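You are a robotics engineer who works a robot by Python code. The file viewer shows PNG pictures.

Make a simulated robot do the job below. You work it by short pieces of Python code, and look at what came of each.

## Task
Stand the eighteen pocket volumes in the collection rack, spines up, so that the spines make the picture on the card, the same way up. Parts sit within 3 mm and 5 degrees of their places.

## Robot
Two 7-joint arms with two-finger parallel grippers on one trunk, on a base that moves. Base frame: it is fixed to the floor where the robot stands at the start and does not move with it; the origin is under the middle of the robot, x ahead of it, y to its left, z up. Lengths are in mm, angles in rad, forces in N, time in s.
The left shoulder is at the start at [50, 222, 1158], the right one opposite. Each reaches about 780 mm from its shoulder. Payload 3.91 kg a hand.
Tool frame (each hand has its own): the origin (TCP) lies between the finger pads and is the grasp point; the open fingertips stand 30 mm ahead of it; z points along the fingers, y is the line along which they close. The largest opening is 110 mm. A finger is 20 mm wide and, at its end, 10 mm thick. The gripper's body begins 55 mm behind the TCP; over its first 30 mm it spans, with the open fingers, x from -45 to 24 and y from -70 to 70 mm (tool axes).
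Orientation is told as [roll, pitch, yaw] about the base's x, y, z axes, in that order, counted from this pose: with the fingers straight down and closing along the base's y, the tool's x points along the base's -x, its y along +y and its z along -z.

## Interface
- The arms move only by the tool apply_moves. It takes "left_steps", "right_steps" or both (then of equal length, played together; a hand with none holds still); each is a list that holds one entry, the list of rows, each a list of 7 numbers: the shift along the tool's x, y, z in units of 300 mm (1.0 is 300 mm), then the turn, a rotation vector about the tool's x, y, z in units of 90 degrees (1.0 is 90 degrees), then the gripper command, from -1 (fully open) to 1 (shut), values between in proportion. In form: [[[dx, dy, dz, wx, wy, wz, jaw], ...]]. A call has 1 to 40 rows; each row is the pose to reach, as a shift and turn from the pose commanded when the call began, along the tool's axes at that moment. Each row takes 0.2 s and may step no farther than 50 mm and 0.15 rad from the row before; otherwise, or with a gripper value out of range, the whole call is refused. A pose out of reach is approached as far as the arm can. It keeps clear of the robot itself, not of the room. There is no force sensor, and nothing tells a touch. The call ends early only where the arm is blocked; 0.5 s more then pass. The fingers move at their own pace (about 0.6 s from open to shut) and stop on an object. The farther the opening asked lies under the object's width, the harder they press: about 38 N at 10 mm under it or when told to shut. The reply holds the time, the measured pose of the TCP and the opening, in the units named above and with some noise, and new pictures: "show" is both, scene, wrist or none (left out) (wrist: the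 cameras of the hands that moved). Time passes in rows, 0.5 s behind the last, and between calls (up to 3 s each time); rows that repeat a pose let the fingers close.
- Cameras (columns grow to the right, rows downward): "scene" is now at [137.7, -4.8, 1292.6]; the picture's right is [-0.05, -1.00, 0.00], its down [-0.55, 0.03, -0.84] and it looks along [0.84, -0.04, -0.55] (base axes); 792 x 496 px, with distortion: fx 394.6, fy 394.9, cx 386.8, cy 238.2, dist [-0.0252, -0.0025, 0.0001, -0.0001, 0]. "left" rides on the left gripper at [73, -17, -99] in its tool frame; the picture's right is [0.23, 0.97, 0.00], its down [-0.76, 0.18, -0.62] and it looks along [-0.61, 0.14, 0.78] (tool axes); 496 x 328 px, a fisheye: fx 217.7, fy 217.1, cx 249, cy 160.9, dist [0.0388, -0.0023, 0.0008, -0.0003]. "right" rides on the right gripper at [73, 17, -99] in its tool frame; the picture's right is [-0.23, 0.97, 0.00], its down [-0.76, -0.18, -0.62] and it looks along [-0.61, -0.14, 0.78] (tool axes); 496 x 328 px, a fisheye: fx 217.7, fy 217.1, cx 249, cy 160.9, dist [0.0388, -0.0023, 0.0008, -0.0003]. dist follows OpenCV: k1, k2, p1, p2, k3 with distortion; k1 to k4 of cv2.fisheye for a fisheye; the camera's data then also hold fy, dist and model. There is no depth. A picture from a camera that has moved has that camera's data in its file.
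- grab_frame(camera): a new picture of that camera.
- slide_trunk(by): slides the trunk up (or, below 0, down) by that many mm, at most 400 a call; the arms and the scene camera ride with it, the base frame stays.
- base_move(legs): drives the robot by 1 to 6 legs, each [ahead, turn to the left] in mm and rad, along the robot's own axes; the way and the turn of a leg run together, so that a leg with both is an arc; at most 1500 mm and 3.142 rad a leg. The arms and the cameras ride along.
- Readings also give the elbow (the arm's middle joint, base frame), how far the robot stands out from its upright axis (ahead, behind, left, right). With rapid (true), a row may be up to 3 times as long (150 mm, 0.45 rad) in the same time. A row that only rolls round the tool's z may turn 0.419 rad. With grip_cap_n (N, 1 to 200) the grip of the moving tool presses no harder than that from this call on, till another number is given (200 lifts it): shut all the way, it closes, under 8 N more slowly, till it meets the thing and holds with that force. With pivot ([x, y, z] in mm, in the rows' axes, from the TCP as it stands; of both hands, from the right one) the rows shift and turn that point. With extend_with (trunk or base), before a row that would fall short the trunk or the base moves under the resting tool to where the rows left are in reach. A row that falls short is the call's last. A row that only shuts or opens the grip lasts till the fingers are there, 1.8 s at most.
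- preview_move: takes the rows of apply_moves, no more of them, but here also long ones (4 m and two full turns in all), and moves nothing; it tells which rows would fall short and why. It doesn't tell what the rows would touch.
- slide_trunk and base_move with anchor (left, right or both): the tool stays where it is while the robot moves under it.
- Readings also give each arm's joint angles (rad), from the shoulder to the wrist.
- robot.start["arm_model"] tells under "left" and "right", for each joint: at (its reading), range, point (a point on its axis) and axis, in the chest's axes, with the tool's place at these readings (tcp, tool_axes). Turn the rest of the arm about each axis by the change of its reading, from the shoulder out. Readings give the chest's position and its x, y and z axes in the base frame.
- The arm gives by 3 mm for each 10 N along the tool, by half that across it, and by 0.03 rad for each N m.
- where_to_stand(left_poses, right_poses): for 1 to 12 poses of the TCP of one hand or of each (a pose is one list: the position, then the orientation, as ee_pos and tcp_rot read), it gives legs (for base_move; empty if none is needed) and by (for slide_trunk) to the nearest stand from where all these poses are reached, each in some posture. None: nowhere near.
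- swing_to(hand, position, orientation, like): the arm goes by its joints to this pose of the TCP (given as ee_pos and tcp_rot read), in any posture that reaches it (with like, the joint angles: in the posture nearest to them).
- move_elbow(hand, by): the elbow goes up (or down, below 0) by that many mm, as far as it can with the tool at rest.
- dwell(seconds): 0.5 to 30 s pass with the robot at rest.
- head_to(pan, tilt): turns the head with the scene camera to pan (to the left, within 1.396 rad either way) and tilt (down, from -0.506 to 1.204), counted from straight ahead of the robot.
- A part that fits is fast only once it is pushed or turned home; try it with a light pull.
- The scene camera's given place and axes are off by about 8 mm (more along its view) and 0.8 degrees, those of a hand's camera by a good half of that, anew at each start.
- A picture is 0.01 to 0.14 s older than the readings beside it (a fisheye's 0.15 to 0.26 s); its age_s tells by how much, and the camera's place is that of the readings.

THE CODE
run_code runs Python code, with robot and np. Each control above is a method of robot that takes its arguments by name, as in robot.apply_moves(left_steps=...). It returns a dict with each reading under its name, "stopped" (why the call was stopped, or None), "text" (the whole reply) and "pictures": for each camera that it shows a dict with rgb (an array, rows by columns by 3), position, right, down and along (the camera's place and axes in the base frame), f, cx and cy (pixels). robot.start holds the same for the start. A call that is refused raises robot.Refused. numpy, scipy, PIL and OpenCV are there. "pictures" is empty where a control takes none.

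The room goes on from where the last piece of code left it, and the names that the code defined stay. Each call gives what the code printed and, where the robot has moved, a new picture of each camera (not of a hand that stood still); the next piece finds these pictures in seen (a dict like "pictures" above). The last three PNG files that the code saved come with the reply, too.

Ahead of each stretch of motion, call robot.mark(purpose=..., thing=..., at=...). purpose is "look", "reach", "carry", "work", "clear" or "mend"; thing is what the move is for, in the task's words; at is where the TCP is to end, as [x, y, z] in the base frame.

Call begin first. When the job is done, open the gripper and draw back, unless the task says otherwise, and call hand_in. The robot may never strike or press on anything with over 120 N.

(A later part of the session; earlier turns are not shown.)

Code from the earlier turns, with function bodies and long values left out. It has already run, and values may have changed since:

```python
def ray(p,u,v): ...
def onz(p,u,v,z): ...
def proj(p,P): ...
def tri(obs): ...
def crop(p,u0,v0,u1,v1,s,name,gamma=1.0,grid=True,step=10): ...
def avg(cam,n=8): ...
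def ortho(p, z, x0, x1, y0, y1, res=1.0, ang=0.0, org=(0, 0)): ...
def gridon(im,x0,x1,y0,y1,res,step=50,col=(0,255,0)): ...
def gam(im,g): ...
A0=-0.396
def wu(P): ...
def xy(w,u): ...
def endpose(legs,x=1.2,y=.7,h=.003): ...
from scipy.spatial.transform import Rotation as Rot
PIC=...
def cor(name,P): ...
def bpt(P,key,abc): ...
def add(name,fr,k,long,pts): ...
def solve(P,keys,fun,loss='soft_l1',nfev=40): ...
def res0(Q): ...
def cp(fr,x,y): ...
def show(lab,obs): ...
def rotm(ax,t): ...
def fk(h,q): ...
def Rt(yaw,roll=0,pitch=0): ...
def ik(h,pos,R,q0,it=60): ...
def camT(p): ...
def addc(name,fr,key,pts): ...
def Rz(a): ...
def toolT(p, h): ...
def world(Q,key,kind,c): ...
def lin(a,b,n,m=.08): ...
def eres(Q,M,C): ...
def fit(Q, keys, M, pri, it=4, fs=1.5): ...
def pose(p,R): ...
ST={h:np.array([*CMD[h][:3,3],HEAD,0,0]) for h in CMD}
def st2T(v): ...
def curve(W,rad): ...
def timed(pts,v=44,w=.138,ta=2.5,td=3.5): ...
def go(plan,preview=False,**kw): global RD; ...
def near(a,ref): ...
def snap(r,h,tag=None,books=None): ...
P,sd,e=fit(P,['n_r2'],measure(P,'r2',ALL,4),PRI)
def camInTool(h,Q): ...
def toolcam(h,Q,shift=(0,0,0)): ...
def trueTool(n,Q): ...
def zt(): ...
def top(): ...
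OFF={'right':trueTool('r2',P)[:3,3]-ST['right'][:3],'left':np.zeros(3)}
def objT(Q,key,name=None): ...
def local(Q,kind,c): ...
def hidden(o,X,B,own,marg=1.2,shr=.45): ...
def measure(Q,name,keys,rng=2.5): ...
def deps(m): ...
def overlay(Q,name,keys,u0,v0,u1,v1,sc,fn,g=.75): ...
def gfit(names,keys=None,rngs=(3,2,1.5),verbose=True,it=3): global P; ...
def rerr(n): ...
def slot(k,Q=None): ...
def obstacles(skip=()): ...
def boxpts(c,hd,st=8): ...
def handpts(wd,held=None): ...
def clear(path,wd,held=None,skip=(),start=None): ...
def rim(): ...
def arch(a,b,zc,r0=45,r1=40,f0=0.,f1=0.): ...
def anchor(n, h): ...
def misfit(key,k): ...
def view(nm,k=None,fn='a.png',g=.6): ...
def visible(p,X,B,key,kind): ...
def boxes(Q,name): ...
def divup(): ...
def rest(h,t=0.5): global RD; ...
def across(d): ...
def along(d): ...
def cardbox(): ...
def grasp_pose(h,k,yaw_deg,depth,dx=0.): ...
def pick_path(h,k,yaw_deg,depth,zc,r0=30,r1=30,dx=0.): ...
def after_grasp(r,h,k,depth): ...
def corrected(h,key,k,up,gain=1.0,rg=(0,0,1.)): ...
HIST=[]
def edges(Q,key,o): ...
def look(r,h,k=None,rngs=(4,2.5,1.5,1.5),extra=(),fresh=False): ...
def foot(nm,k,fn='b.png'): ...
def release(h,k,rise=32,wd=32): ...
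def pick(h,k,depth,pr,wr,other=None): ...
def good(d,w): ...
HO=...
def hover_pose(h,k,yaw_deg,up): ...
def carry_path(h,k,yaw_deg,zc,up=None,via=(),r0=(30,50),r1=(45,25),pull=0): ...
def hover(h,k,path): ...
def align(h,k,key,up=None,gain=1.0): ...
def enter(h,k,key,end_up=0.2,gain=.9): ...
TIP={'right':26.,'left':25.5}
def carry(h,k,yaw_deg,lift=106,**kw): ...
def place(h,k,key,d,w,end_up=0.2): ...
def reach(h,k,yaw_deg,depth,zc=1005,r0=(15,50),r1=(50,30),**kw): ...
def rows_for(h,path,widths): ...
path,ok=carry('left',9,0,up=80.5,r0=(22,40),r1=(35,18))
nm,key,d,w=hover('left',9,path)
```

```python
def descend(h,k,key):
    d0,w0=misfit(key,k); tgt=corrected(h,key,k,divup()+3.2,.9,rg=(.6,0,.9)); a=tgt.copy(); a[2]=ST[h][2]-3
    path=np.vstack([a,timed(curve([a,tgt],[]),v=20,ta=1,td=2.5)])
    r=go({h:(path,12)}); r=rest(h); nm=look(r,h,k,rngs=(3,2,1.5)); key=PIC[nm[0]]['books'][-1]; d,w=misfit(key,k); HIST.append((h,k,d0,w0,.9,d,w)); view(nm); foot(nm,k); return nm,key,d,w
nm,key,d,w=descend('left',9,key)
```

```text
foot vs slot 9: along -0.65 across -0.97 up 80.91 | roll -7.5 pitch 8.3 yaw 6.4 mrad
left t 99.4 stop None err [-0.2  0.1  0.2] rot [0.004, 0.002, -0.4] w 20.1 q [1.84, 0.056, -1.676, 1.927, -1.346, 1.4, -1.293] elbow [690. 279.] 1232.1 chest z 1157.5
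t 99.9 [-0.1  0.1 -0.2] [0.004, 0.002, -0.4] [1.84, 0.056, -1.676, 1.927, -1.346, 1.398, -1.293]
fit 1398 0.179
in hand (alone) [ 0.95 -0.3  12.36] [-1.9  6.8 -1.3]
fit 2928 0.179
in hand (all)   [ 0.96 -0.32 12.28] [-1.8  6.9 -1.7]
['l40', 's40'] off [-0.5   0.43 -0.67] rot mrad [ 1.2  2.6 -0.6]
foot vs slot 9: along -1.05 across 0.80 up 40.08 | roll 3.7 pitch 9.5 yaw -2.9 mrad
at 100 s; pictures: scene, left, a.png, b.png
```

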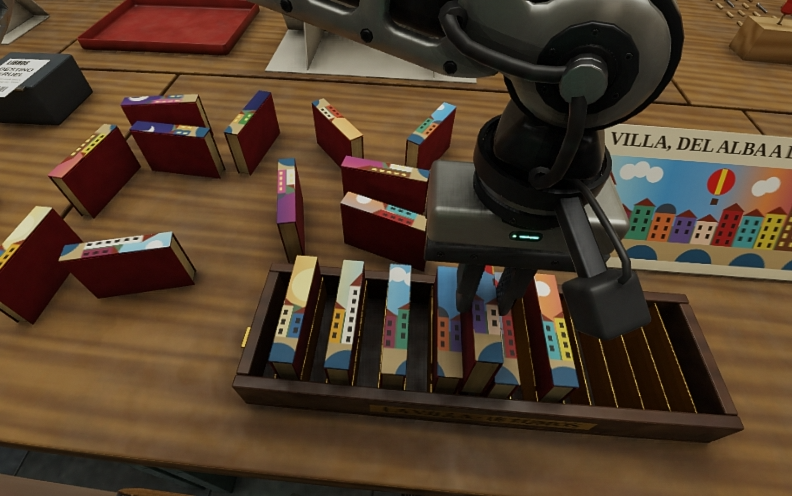

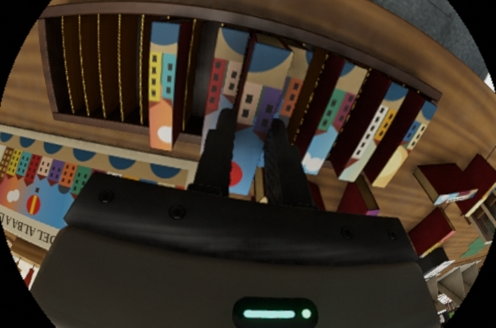

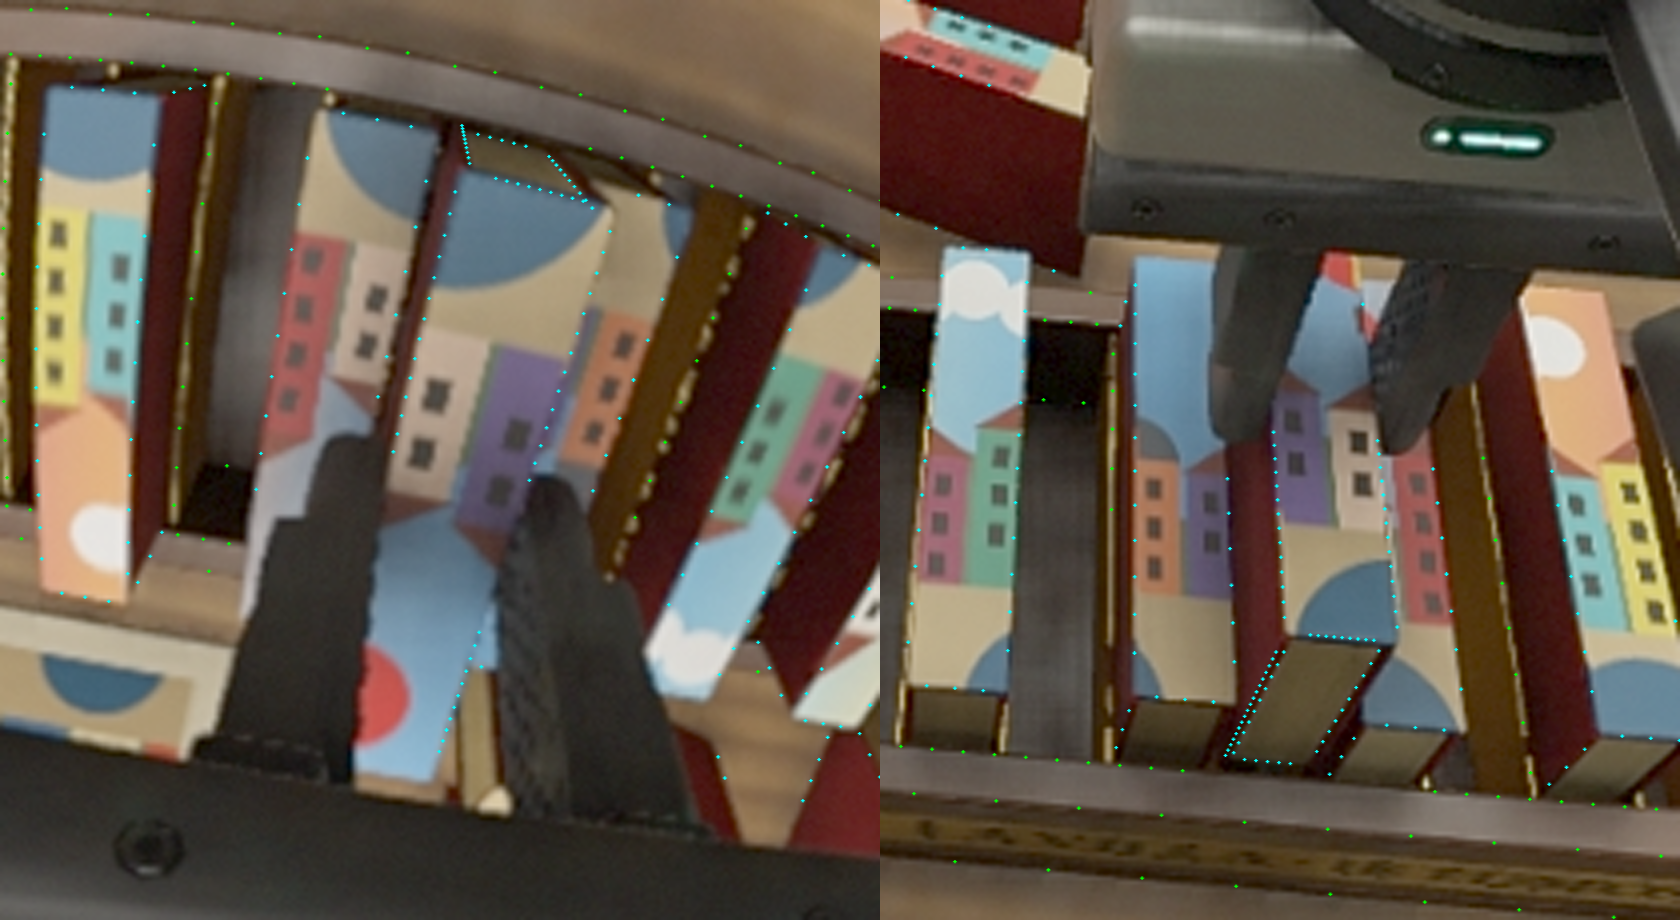

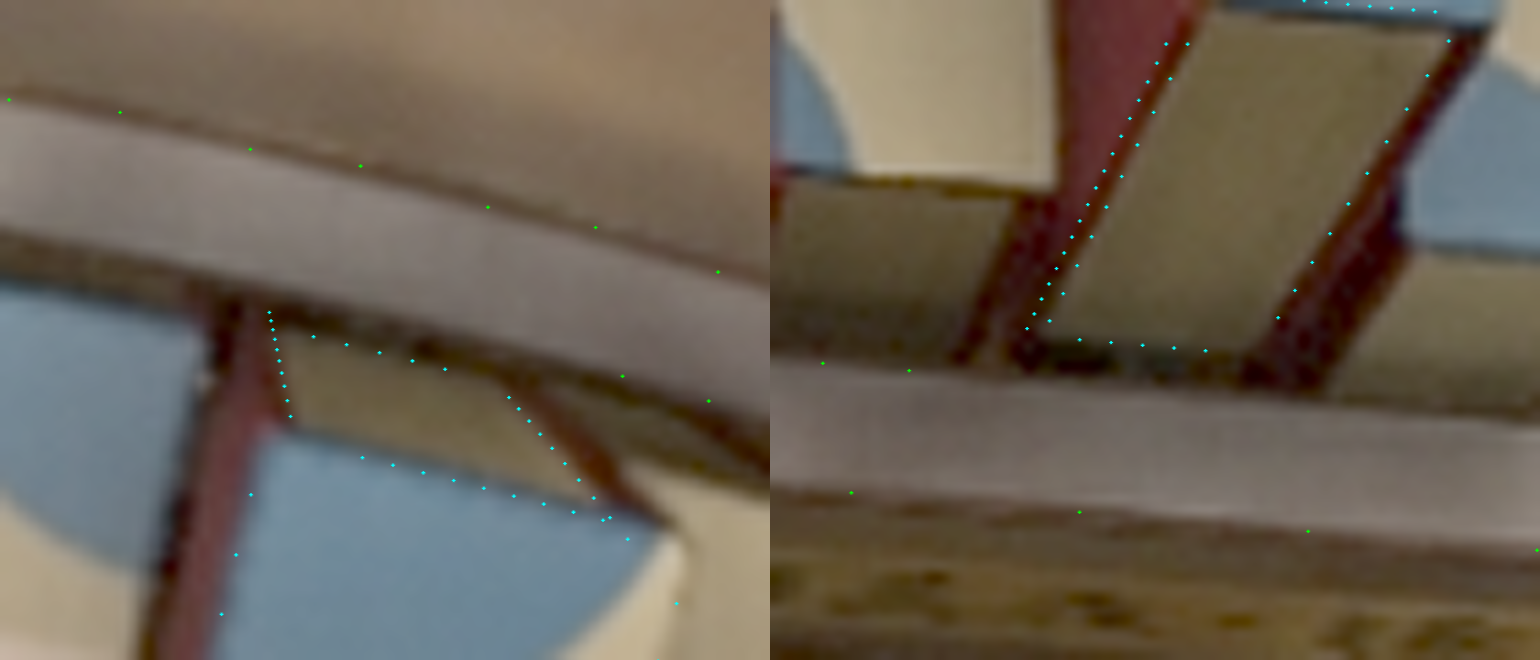

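```python
def place(h,k,key,d,w,end_up=0.2):
    nm=None; e=lambda d,w: abs(d[1])+abs(w[2])*55*.6
    for i in range(2):
        if e(d,w)<(1.0 if d[2]<divup()+3.5 else .8) and abs(d[0])<1.7: break
        nm,key,d,w=align(h,k,key,up=divup()+(2.0 if i==0 else 1.4),gain=.85)
    else:
        if not(e(d,w)<.9 and abs(d[0])<1.7): print('not aligned'); foot(nm,k); return nm,key,False
    nm,key,ok=enter(h,k,key,end_up,gain=.85); view(nm); print('OK' if ok else 'CHECK'); return nm,key,ok
def shallow_up(h,k): return TIP[h]-P['g%d'%k][2]+1.5
nm,key,ok=place('left',9,key,d,w,shallow_up('left',9))
```

```text
foot vs slot 9: along -1.05 across 0.80 up 40.08 | roll 3.7 pitch 9.5 yaw -2.9 mrad
left t 100.7 stop None err [ 1.4 -0.6  0.6] rot [0.003, 0.002, -0.4] w 20.1 q [1.824, 0.051, -1.693, 1.922, -1.365, 1.386, -1.295] elbow [691. 278.] 1230.6 chest z 1157.5
fit 1396 0.189
in hand (alone) [ 1.19 -0.07 13.88] [ 6.8  7.3 -4.3]
['l41', 's41'] off [0.39 0.42 3.06] rot mrad [ 1.4  2.5 -3.8]
foot vs slot 9: along 0.48 across -0.26 up 32.93 | roll -4.8 pitch 9.8 yaw -0.6 mrad
left t 101.6 stop None err [0.4 0.4 2.1] rot [0.004, 0.002, -0.4] w 20.1 q [1.799, 0.045, -1.723, 1.927, -1.4, 1.363, -1.283] elbow [694. 277.] 1222.9 chest z 1157.5
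fit 1356 0.181
in hand (alone) [ 1.18 -0.18 13.51] [10.2  5.  -0.7]
['l42', 's42'] off [0.14 0.64 2.95] rot mrad [-1.7  2.7 -2.9]
foot vs slot 9: along 0.26 across -0.59 up 17.60 | roll -8.4 pitch 7.6 yaw -3.1 mrad
OK
at 102 s; pictures: scene, left, a.png
```

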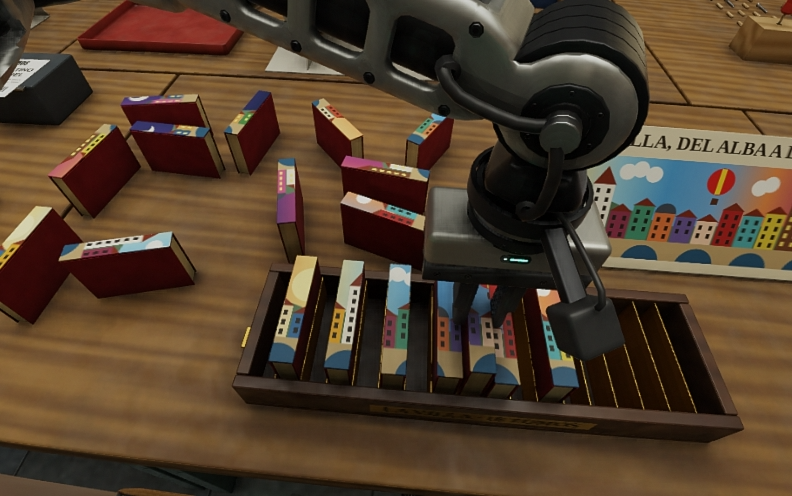

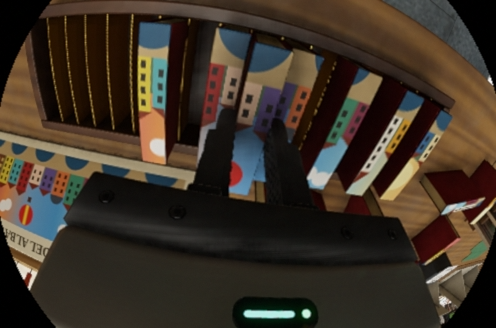

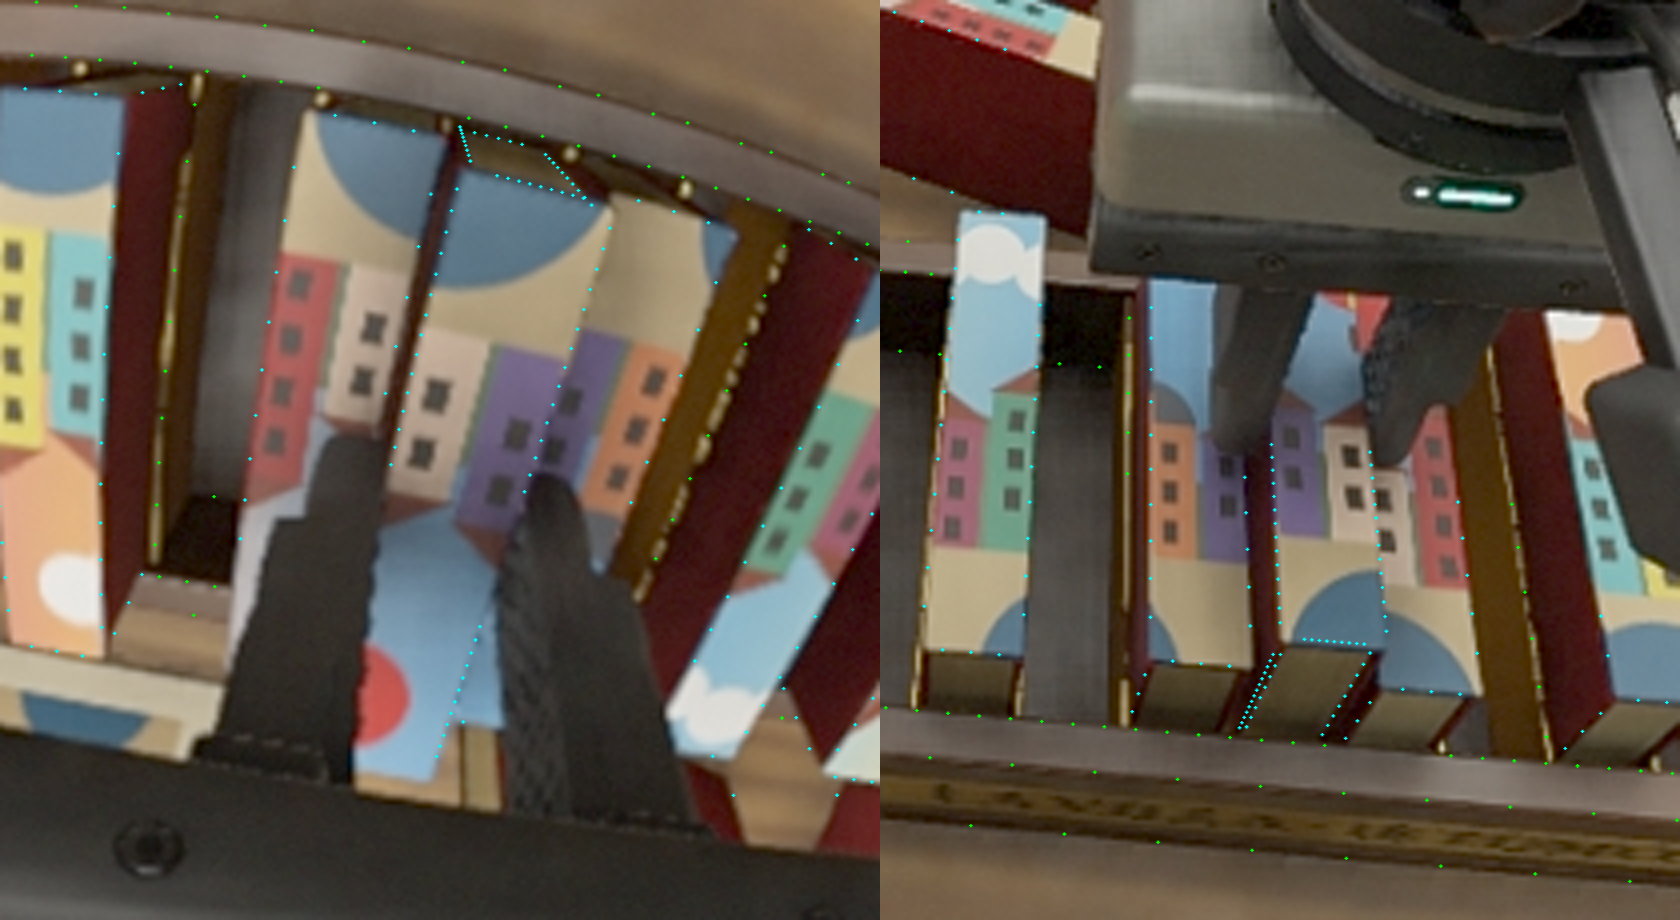

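```python
r=release('left',9,rise=16)
HO['left',0]=(np.array([.1,.4,-.3]),np.array([.001,.002,-.001])); OFF['left']=np.array([0,0,-1.8])
pr,wr,ok=reach('left',3,-1,11.5)
if ok: nm=pick('left',3,11.5,pr,wr)
```

```text
left t 103.0 stop None err [ 2.2 -1.   1.8] rot [0.005, 0.002, -0.402] w 32.1 q [1.824, 0.052, -1.689, 1.923, -1.363, 1.391, -1.293] elbow [692. 281.] 1227.4 chest z 1157.5
clear 20k10 27 31 31 31 31 36 44 40 40 40 36 30 27 24b5 24b5 38
17 every row is in reach
left t 106.9 stop None err [ 1.  -1.4  0.9] rot [0.004, 0.0, -0.419] w 20.2 q [1.765, 1.639, -1.799, 2.063, -1.6, 1.55, -2.723] elbow [406. 588.] 1151.0 chest z 1155.9
fit 1212 0.147
in hand (alone) [-1.23 -0.19 16.08] [-18.9  -1.5  -2.1]
['l43', 's43'] off [-0.75 -0.97 -0.6 ] rot mrad [4.7 1.6 3.1]
foot vs slot 8: along 0.90 across 0.44 up -0.05 | roll 6.7 pitch 3.2 yaw -1.8 mrad
foot vs slot 9: along -0.99 across 1.02 up -0.16 | roll 11.5 pitch 5.7 yaw -1.1 mrad
at 107 s; pictures: scene, left, a.png
```

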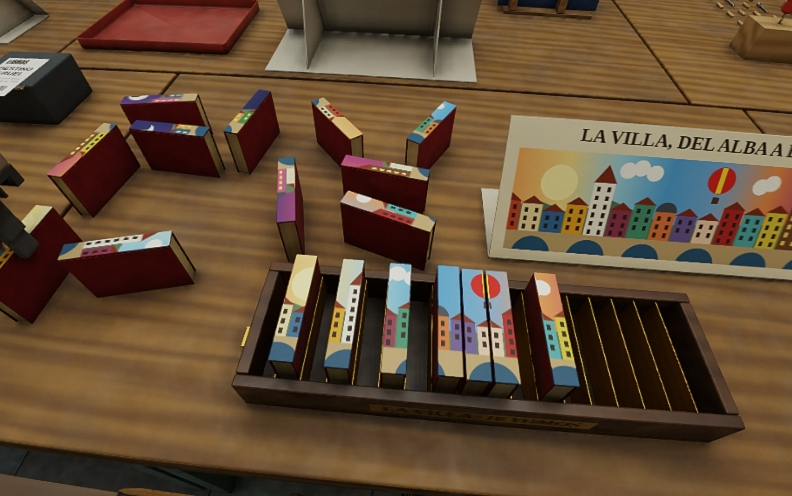

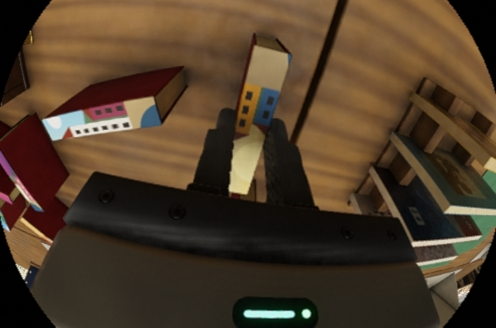

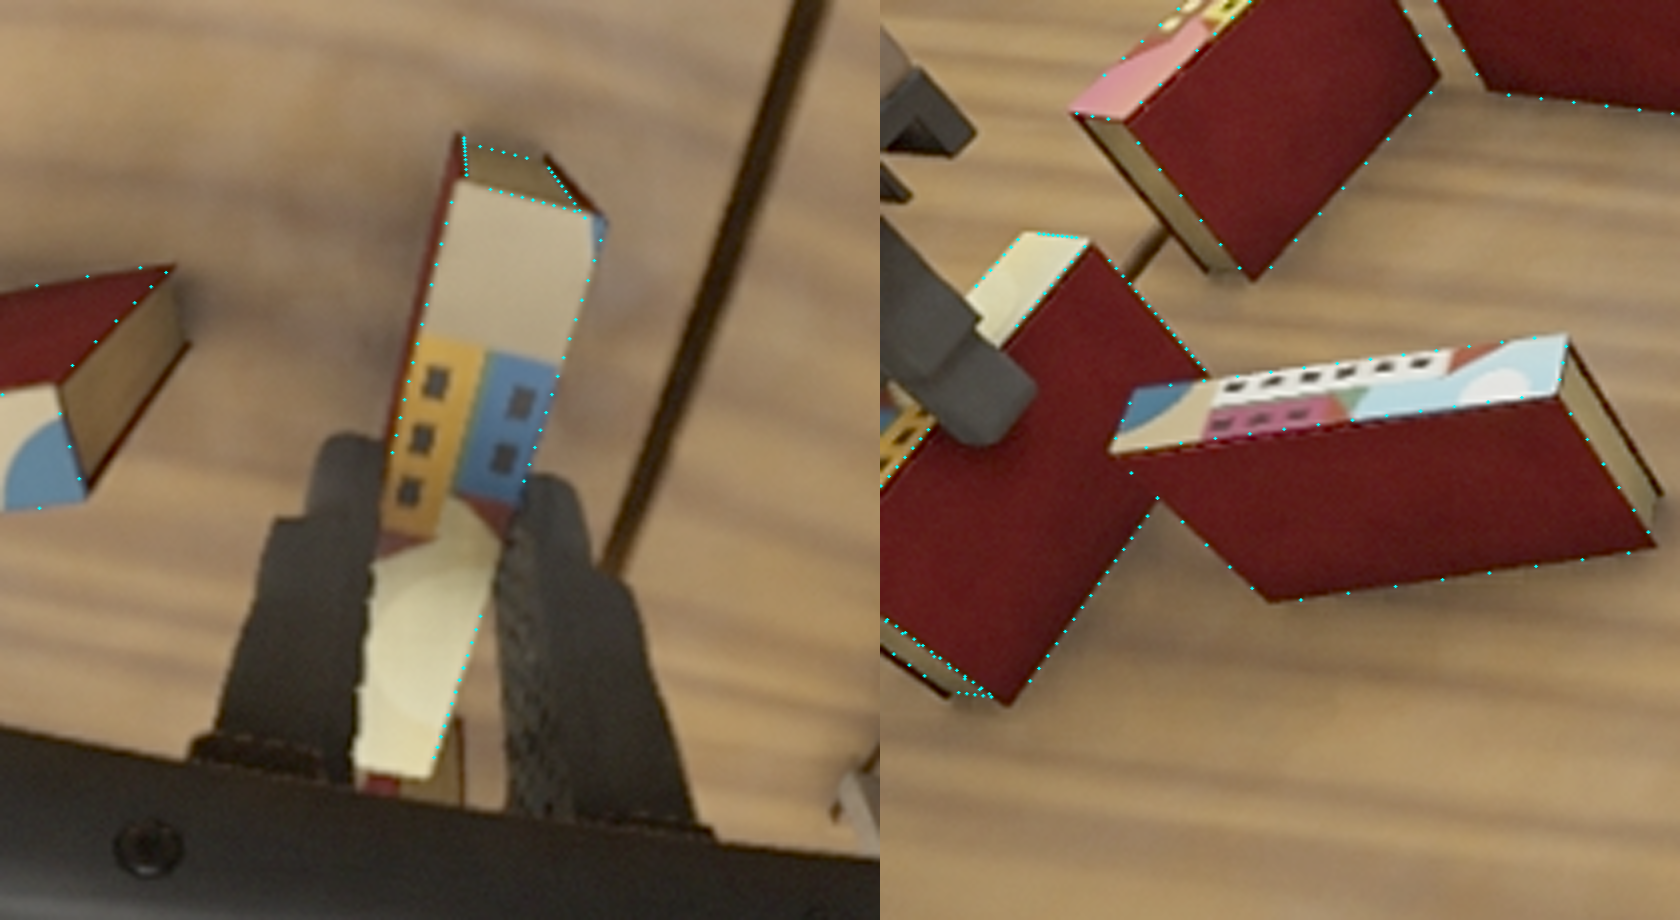

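```python
def hover_hi(h,k,path):
    robot.mark(purpose='carry',thing='pocket volume %d'%k,at=list(map(float,path[-1][:3]-[0,0,67])))
    r=go({h:(path,12)},show='both')
    if r['stopped']: raise RuntimeError('stopped')
    nm=look(r,h,k,fresh=True); key=PIC[nm[0]]['books'][-1]; d,w=misfit(key,k); view(nm); return nm,key,d,w
def descend(h,k,key):
    d0,w0=misfit(key,k); tgt=corrected(h,key,k,divup()+3.2,.7,rg=(.6,0,.7)); tgt[2]=max(tgt[2],ST[h][2]-(80.5-divup()-3.0)); a=tgt.copy(); a[2]=ST[h][2]-3
    path=np.vstack([a,timed(curve([a,tgt],[]),v=20,ta=1,td=2.5)])
    r=go({h:(path,12)}); r=rest(h); nm=look(r,h,k,rngs=(3,2,1.5),fresh=True); key=PIC[nm[0]]['books'][-1]; d,w=misfit(key,k); HIST.append((h,k,d0,w0,.7,d,w)); view(nm); foot(nm,k); return nm,key,d,w
path,ok=carry('left',3,0,up=80.5,r0=(22,40),r1=(35,18))
if ok:
    nm,key,d,w=hover_hi('left',3,path)
    if abs(d[1])<3 and abs(d[0])<3 and abs(d[2]-81)<3: nm,key,d,w=descend('left',3,key)
```

```text
clear 36 39 46 46 40 40 40 40 41 55 33 30 23k2 11k4 7k4
15 every row is in reach
left t 110.4 stop None err [ 1.3 -2.1  1. ] rot [-0.01, -0.002, -0.4] w 20.2 q [1.988, 0.576, -1.655, 2.288, -1.215, 1.445, -1.452] elbow [642. 429.] 1260.9 chest z 1156.4
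fit 1191 0.171
in hand (alone) [-1.39 -0.16 16.43] [-30.2   1.5  -4.2]
['l44', 's44'] off [ 0.08 -1.27  0.73] rot mrad [ 1.3  0.7 -4. ]
foot vs slot 3: along 0.16 across -0.22 up 81.19 | roll 19.1 pitch 0.2 yaw -0.0 mrad
foot vs slot 3: along 0.16 across -0.22 up 81.19 | roll 19.1 pitch 0.2 yaw -0.0 mrad
left t 111.7 stop None err [ 1.3 -0.4  1.3] rot [-0.018, -0.006, -0.401] w 20.2 q [1.92, 0.578, -1.744, 2.334, -1.351, 1.37, -1.417] elbow [652. 433.] 1244.4 chest z 1155.8
t 112.2 [ 1.1 -0.3  1.4] [-0.02, -0.007, -0.4] [1.922, 0.578, -1.744, 2.335, -1.351, 1.37, -1.415]
fit 1069 0.154
in hand (alone) [-1.44 -0.17 16.74] [-21.6   1.   -3.5]
['l45', 's45'] off [-1.11  0.08 -0.11] rot mrad [ 3.7 -2.7 -3.8]
foot vs slot 3: along -0.76 across 0.85 up 40.34 | roll 1.6 pitch -3.6 yaw -0.5 mrad
at 112 s; pictures: scene, left, a.png, b.png
```

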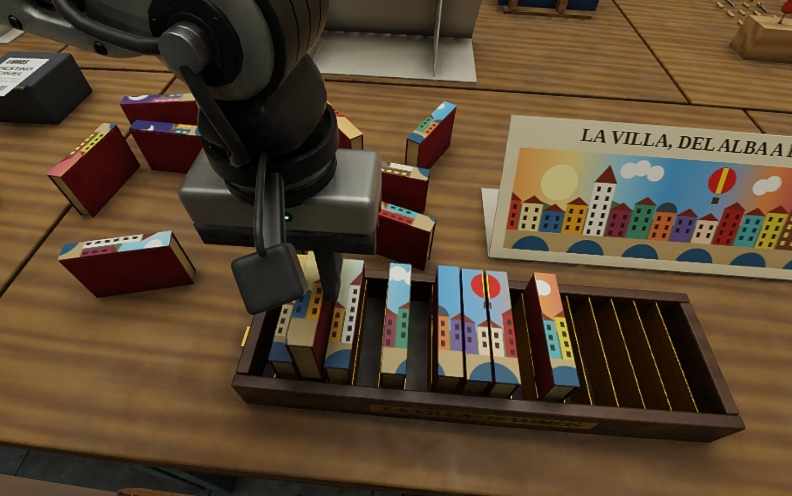

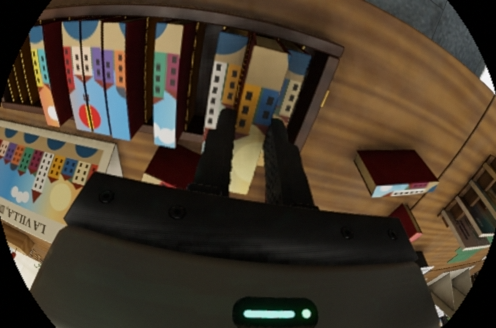

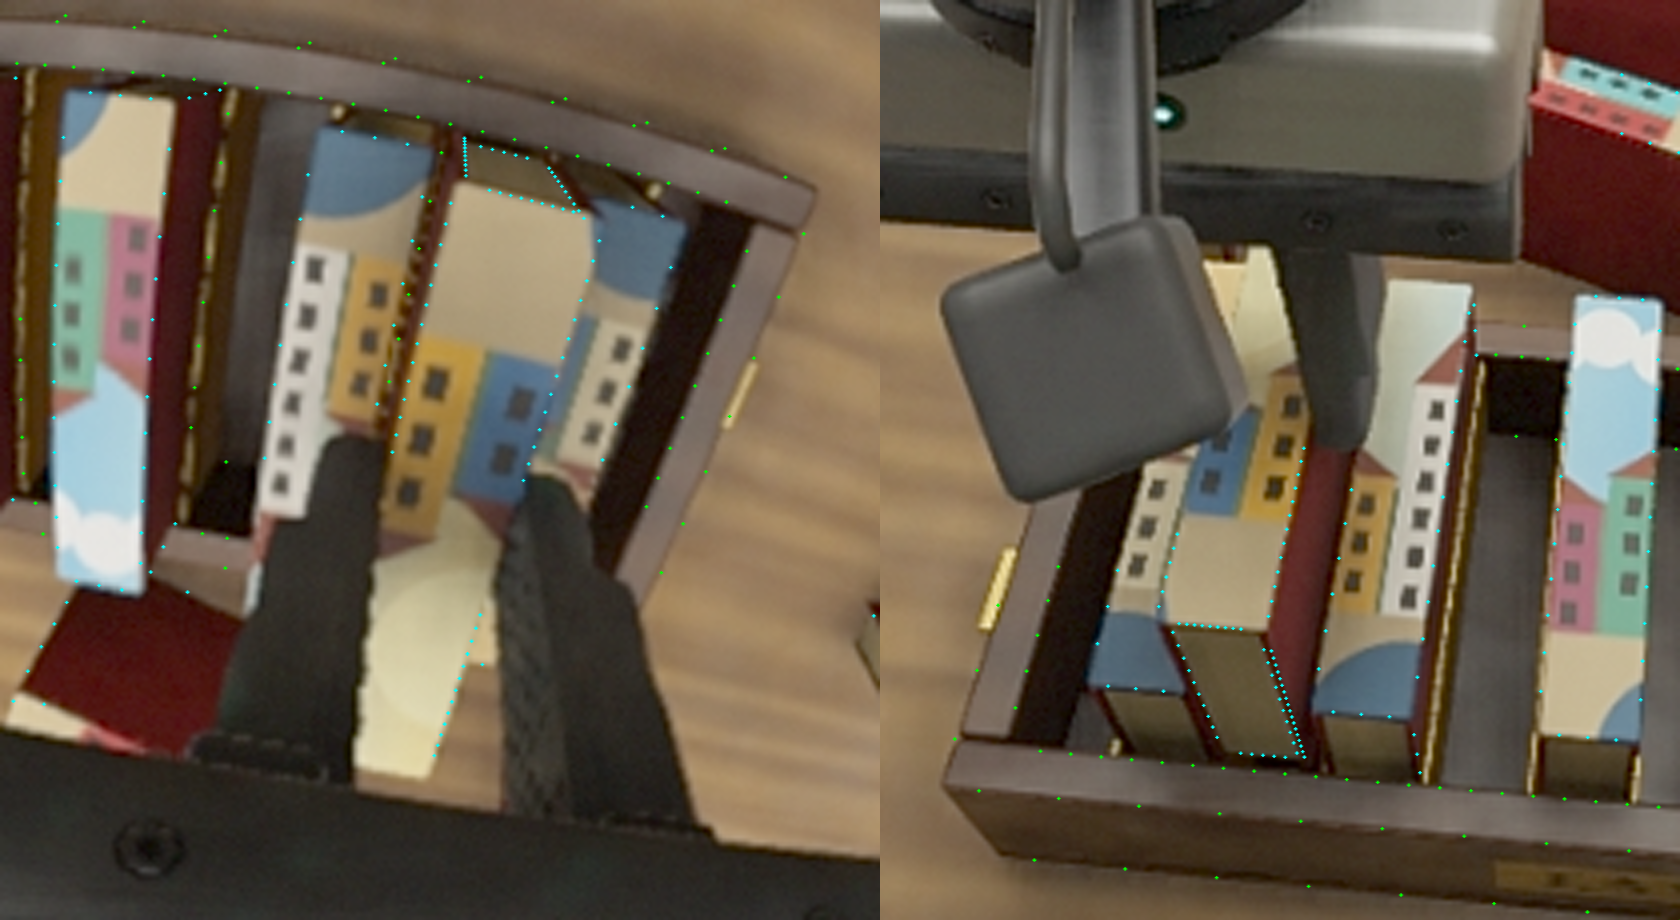

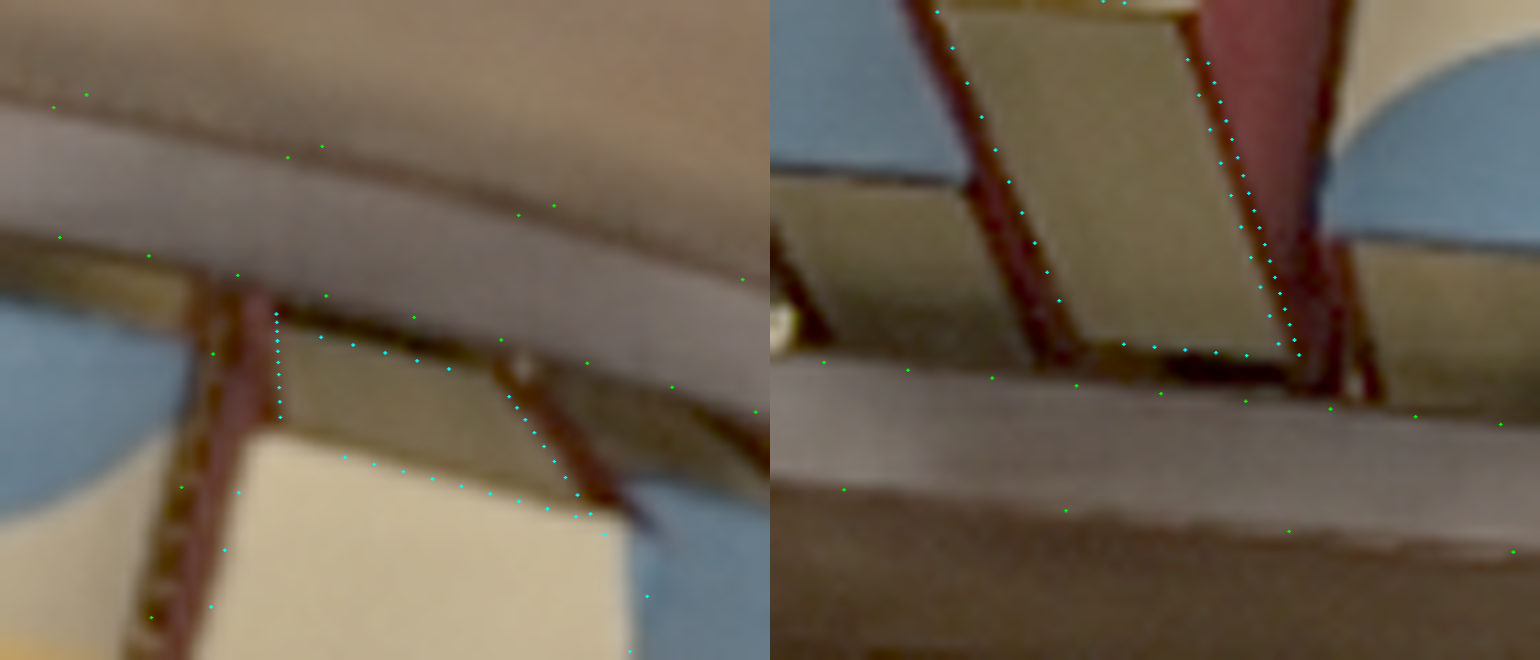

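```python
nm,key,ok=place('left',3,key,d,w,shallow_up('left',3))
```

```text
foot vs slot 3: along -0.76 across 0.85 up 40.34 | roll 1.6 pitch -3.6 yaw -0.5 mrad
left t 113.2 stop None err [-1.2 -0.2  1. ] rot [-0.021, -0.004, -0.398] w 20.2 q [1.899, 0.572, -1.763, 2.334, -1.382, 1.358, -1.412] elbow [655. 429.] 1239.2 chest z 1155.7
fit 1052 0.163
in hand (alone) [-1.5  -0.03 17.62] [-21.3   0.   -3. ]
['l46', 's46'] off [-0.48  0.09  1.71] rot mrad [ 3.8 -1.  -2.7]
foot vs slot 3: along 0.50 across 0.24 up 31.74 | roll 1.3 pitch -3.0 yaw 0.6 mrad
left t 114.4 stop None err [0.7 1.1 1. ] rot [-0.028, -0.005, -0.399] w 20.2 q [1.854, 0.578, -1.803, 2.342, -1.459, 1.326, -1.401] elbow [656. 428.] 1226.3 chest z 1155.7
fit 968 0.174
in hand (alone) [-1.37 -0.26 16.37] [-14.8   3.9   0.3]
['l47', 's47'] off [-0.53  1.42  1.21] rot mrad [-4.  -0.2 -3.3]
foot vs slot 3: along -0.19 across 0.10 up 12.46 | roll -13.7 pitch 1.6 yaw -3.6 mrad
OK
at 114 s; pictures: scene, left, a.png
```

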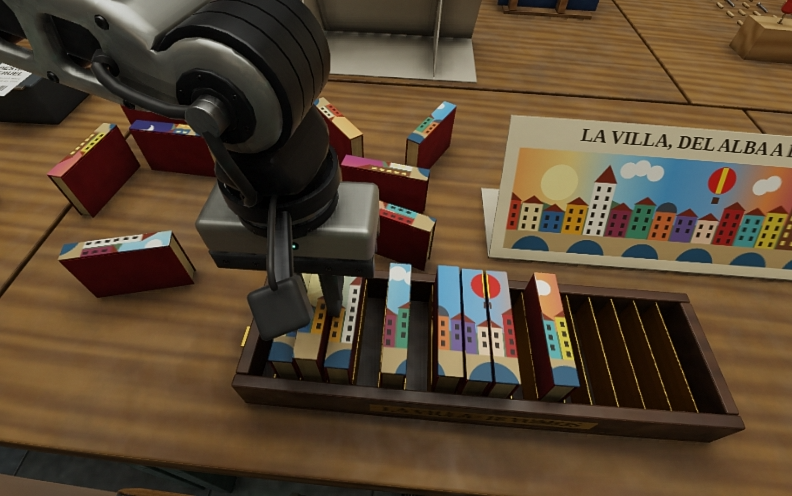

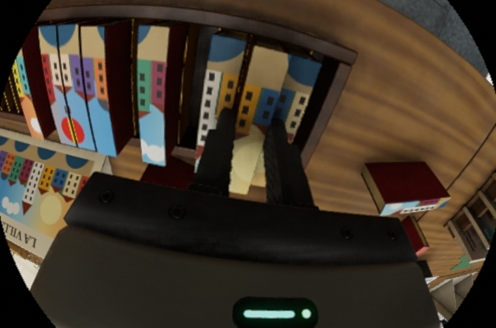

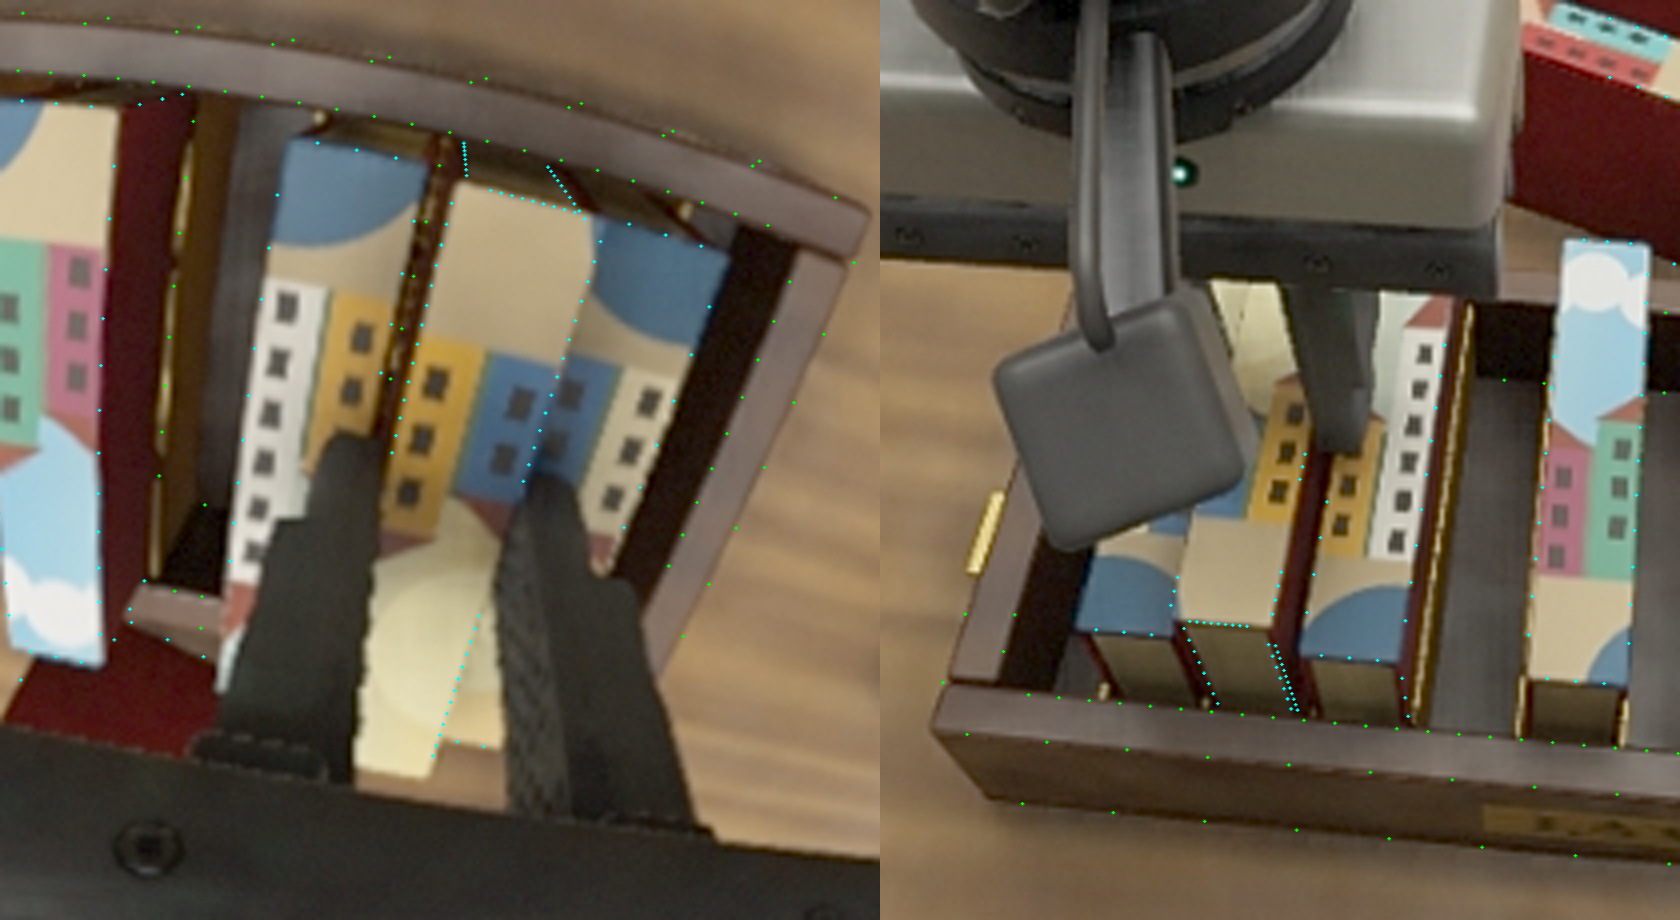

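```python
r=release('left',3,rise=16)
OFF['left']=np.array([0,0,-1.1])
pr,wr,ok=reach('left',5,106,12)
if ok: nm=pick('left',5,12,pr,wr)
```

```text
left t 115.9 stop None err [0.4 0.8 2.4] rot [-0.002, -0.003, -0.397] w 32.2 q [1.899, 0.562, -1.784, 2.332, -1.393, 1.356, -1.407] elbow [654. 424.] 1237.5 chest z 1157.6
clear 19k2 24k2 28 31 31 31 36 48 63 74 81 93 108 124 138 118 104 100 100 100
20 every row is in reach
left t 120.3 stop None err [3.5 0.2 2.3] rot [0.001, 0.001, 1.442] w 20.2 q [1.915, 1.361, -2.005, 2.218, -1.571, 1.45, -0.445] elbow [487. 574.] 1177.4 chest z 1157.8
fit 1109 0.157
in hand (alone) [ 0.24 -0.36 14.85] [-22.5  -2.   -0.8]
['l48', 's48'] off [ 1.86  1.   -0.41] rot mrad [-3.   1.8 -3.3]
foot vs slot 9: along -0.93 across 0.67 up -0.15 | roll 7.7 pitch 4.0 yaw 1.3 mrad
foot vs slot 3: along 0.44 across 0.47 up 0.01 | roll 5.8 pitch 2.3 yaw -1.5 mrad
at 120 s; pictures: scene, left, a.png
```

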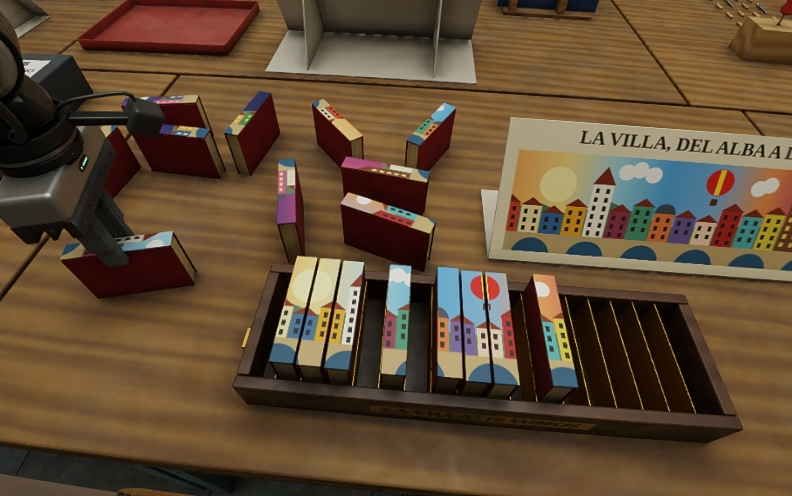

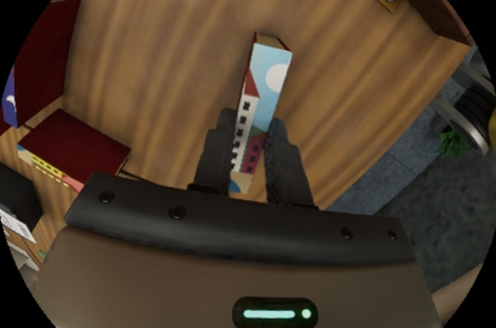

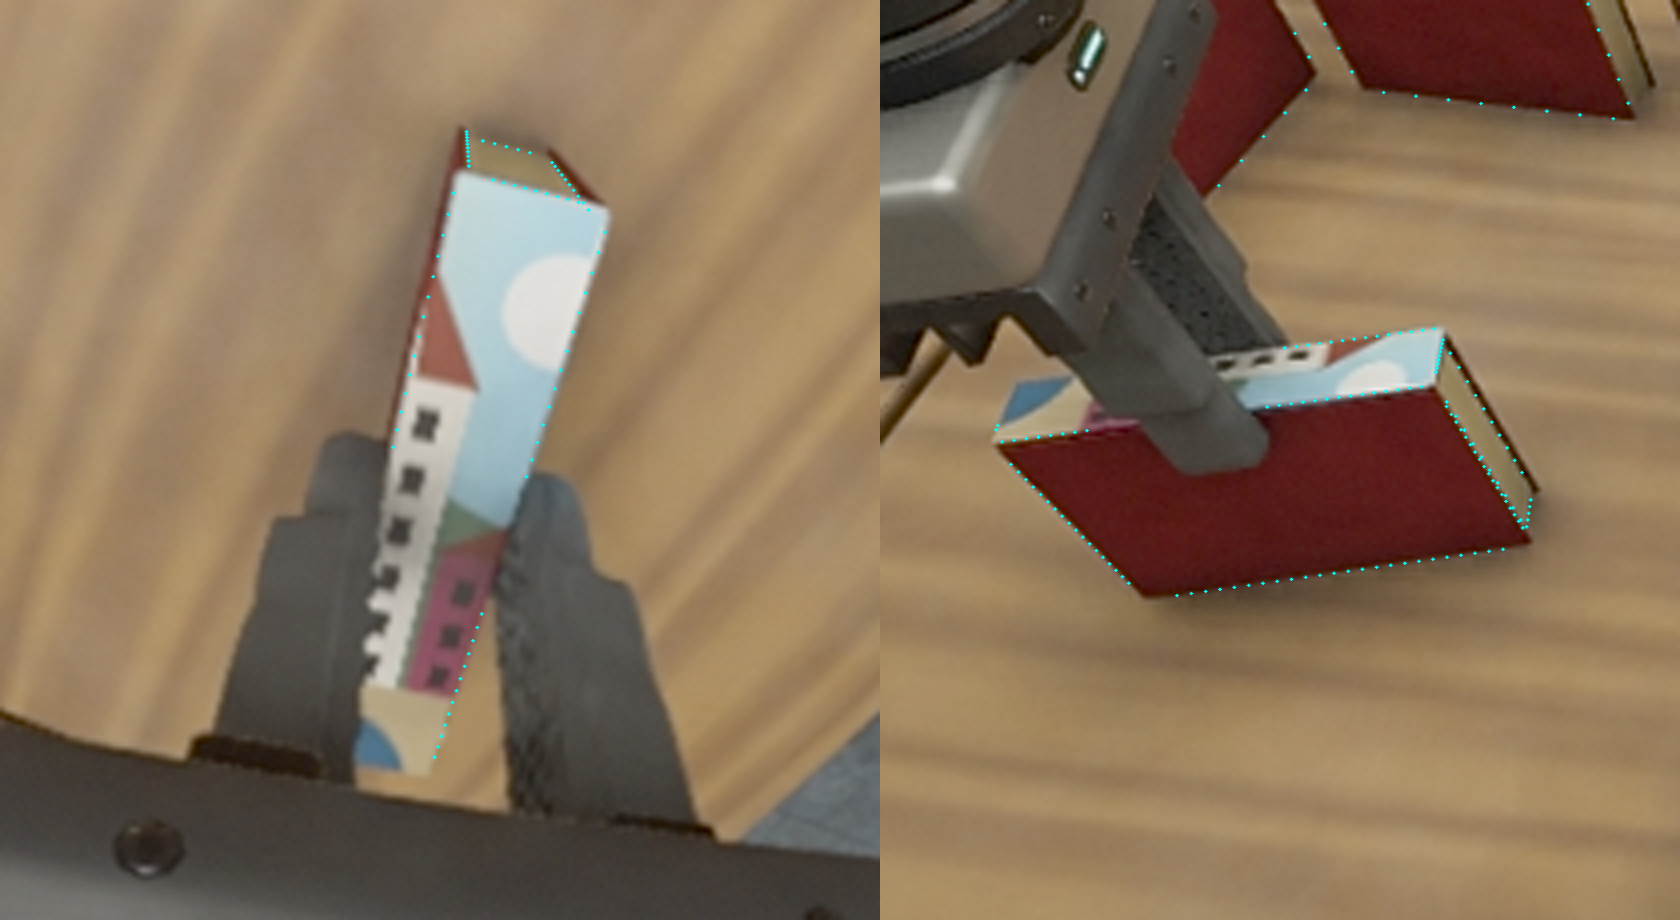

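```python
def hover_pose(h,k,yaw_deg,up):
    g=P['g%d'%k]; yaw=P['rack'][2]+np.radians(yaw_deg); wg=g[3:]*[.9,0,.8]; Rg=Rot.from_rotvec(wg).as_matrix(); o,ro=HO[h,int(abs(yaw_deg)>90)]
    R=Rt(yaw)@Rg.T; footT=g[:3]+Rg@[0,0,P['dim'][2]]
    p=slot(k)+[0,0,up]-R@footT-Rz(A0)@o
    w=Rot.from_matrix(R@Rt(yaw).T).as_rotvec()-Rz(A0)@ro
    return np.array([*p,yaw+w[2],w[0],w[1]])
def shallow(h,k,yaw_deg,**kw):
    path,ok=carry(h,k,yaw_deg,up=80.5,**{**dict(r0=(22,40),r1=(35,18)),**kw})
    if not ok: return False
    nm,key,d,w=hover_hi(h,k,path)
    if not(abs(d[1])<3 and abs(d[0])<3 and abs(d[2]-81)<4): print('HOVER OFF'); return False
    nm,key,d,w=descend(h,k,key)
    if not(abs(d[1])<2 and abs(d[0])<2.2 and 38.3<d[2]<43.5): print('LOW HOVER OFF'); return False
    nm,key,ok=place(h,k,key,d,w,shallow_up(h,k)); return ok
ok=shallow('left',5,180)
```

```text
clear 101 101 101 105 87 69 55 44 33 32 32 32 31 25k4 12k4 7k4
16 every row is in reach
left t 123.9 stop None err [ 2.3 -0.3  1.5] rot [-0.016, 0.004, 2.742] w 20.1 q [2.224, 0.339, -1.868, 2.166, -1.068, 1.227, 1.653] elbow [638. 365.] 1324.3 chest z 1156.7
fit 1127 0.171
in hand (alone) [ 0.42 -0.27 14.62] [-23.2   0.5  -4.8]
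['l49', 's49'] off [1.14 0.37 0.95] rot mrad [-4.6  3.6 -3.2]
foot vs slot 5: along 1.80 across -0.55 up 82.89 | roll -7.5 pitch -1.0 yaw 2.9 mrad
foot vs slot 5: along 1.80 across -0.55 up 82.89 | roll -7.5 pitch -1.0 yaw 2.9 mrad
left t 125.3 stop None err [1.5 0.6 1.9] rot [-0.024, 0.001, 2.742] w 20.1 q [2.162, 0.297, -1.943, 2.194, -1.176, 1.148, 1.712] elbow [648. 353.] 1312.2 chest z 1156.7
t 125.8 [1.5 0.6 2. ] [-0.024, 0.001, 2.742] [2.162, 0.297, -1.943, 2.194, -1.176, 1.148, 1.712]
fit 1075 0.164
in hand (alone) [ 0.5  -0.42 14.28] [-27.1  -1.9  -4.2]
['l50', 's50'] off [1.04 0.51 0.89] rot mrad [-0.5  4.6 -1.9]
foot vs slot 5: along 0.25 across 0.19 up 43.47 | roll -2.8 pitch 2.5 yaw 1.6 mrad
foot vs slot 5: along 0.25 across 0.19 up 43.47 | roll -2.8 pitch 2.5 yaw 1.6 mrad
left t 126.7 stop None err [ 1.5 -0.   1.1] rot [-0.024, 0.003, 2.742] w 20.1 q [2.14, 0.279, -1.969, 2.201, -1.216, 1.121, 1.737] elbow [652. 349.] 1309.2 chest z 1156.7
fit 1050 0.171
in hand (alone) [ 0.29 -0.11 15.86] [-22.3  -0.2  -5.3]
['l51', 's51'] off [1.   0.65 2.58] rot mrad [-1.1  3.7  1. ]
foot vs slot 5: along -0.01 across 0.21 up 30.91 | roll 1.3 pitch -0.2 yaw 4.0 mrad
left t 127.8 stop None err [ 0.4 -1.   0.1] rot [-0.023, 0.005, 2.742] w 20.1 q [2.11, 0.257, -2.005, 2.208, -1.276, 1.084, 1.772] elbow [658. 345.] 1297.9 chest z 1156.7
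fit 1005 0.181
in hand (alone) [ 0.48 -0.34 14.77] [-25.   -5.2  -2.6]
['l52', 's52'] off [-0.18 -0.27  0.06] rot mrad [-0.   1.3  2.2]
foot vs slot 5: along -1.16 across -0.69 up 11.91 | roll -1.1 pitch 2.5 yaw 1.3 mrad
OK
at 128 s; pictures: scene, left, b.png, a.png
```

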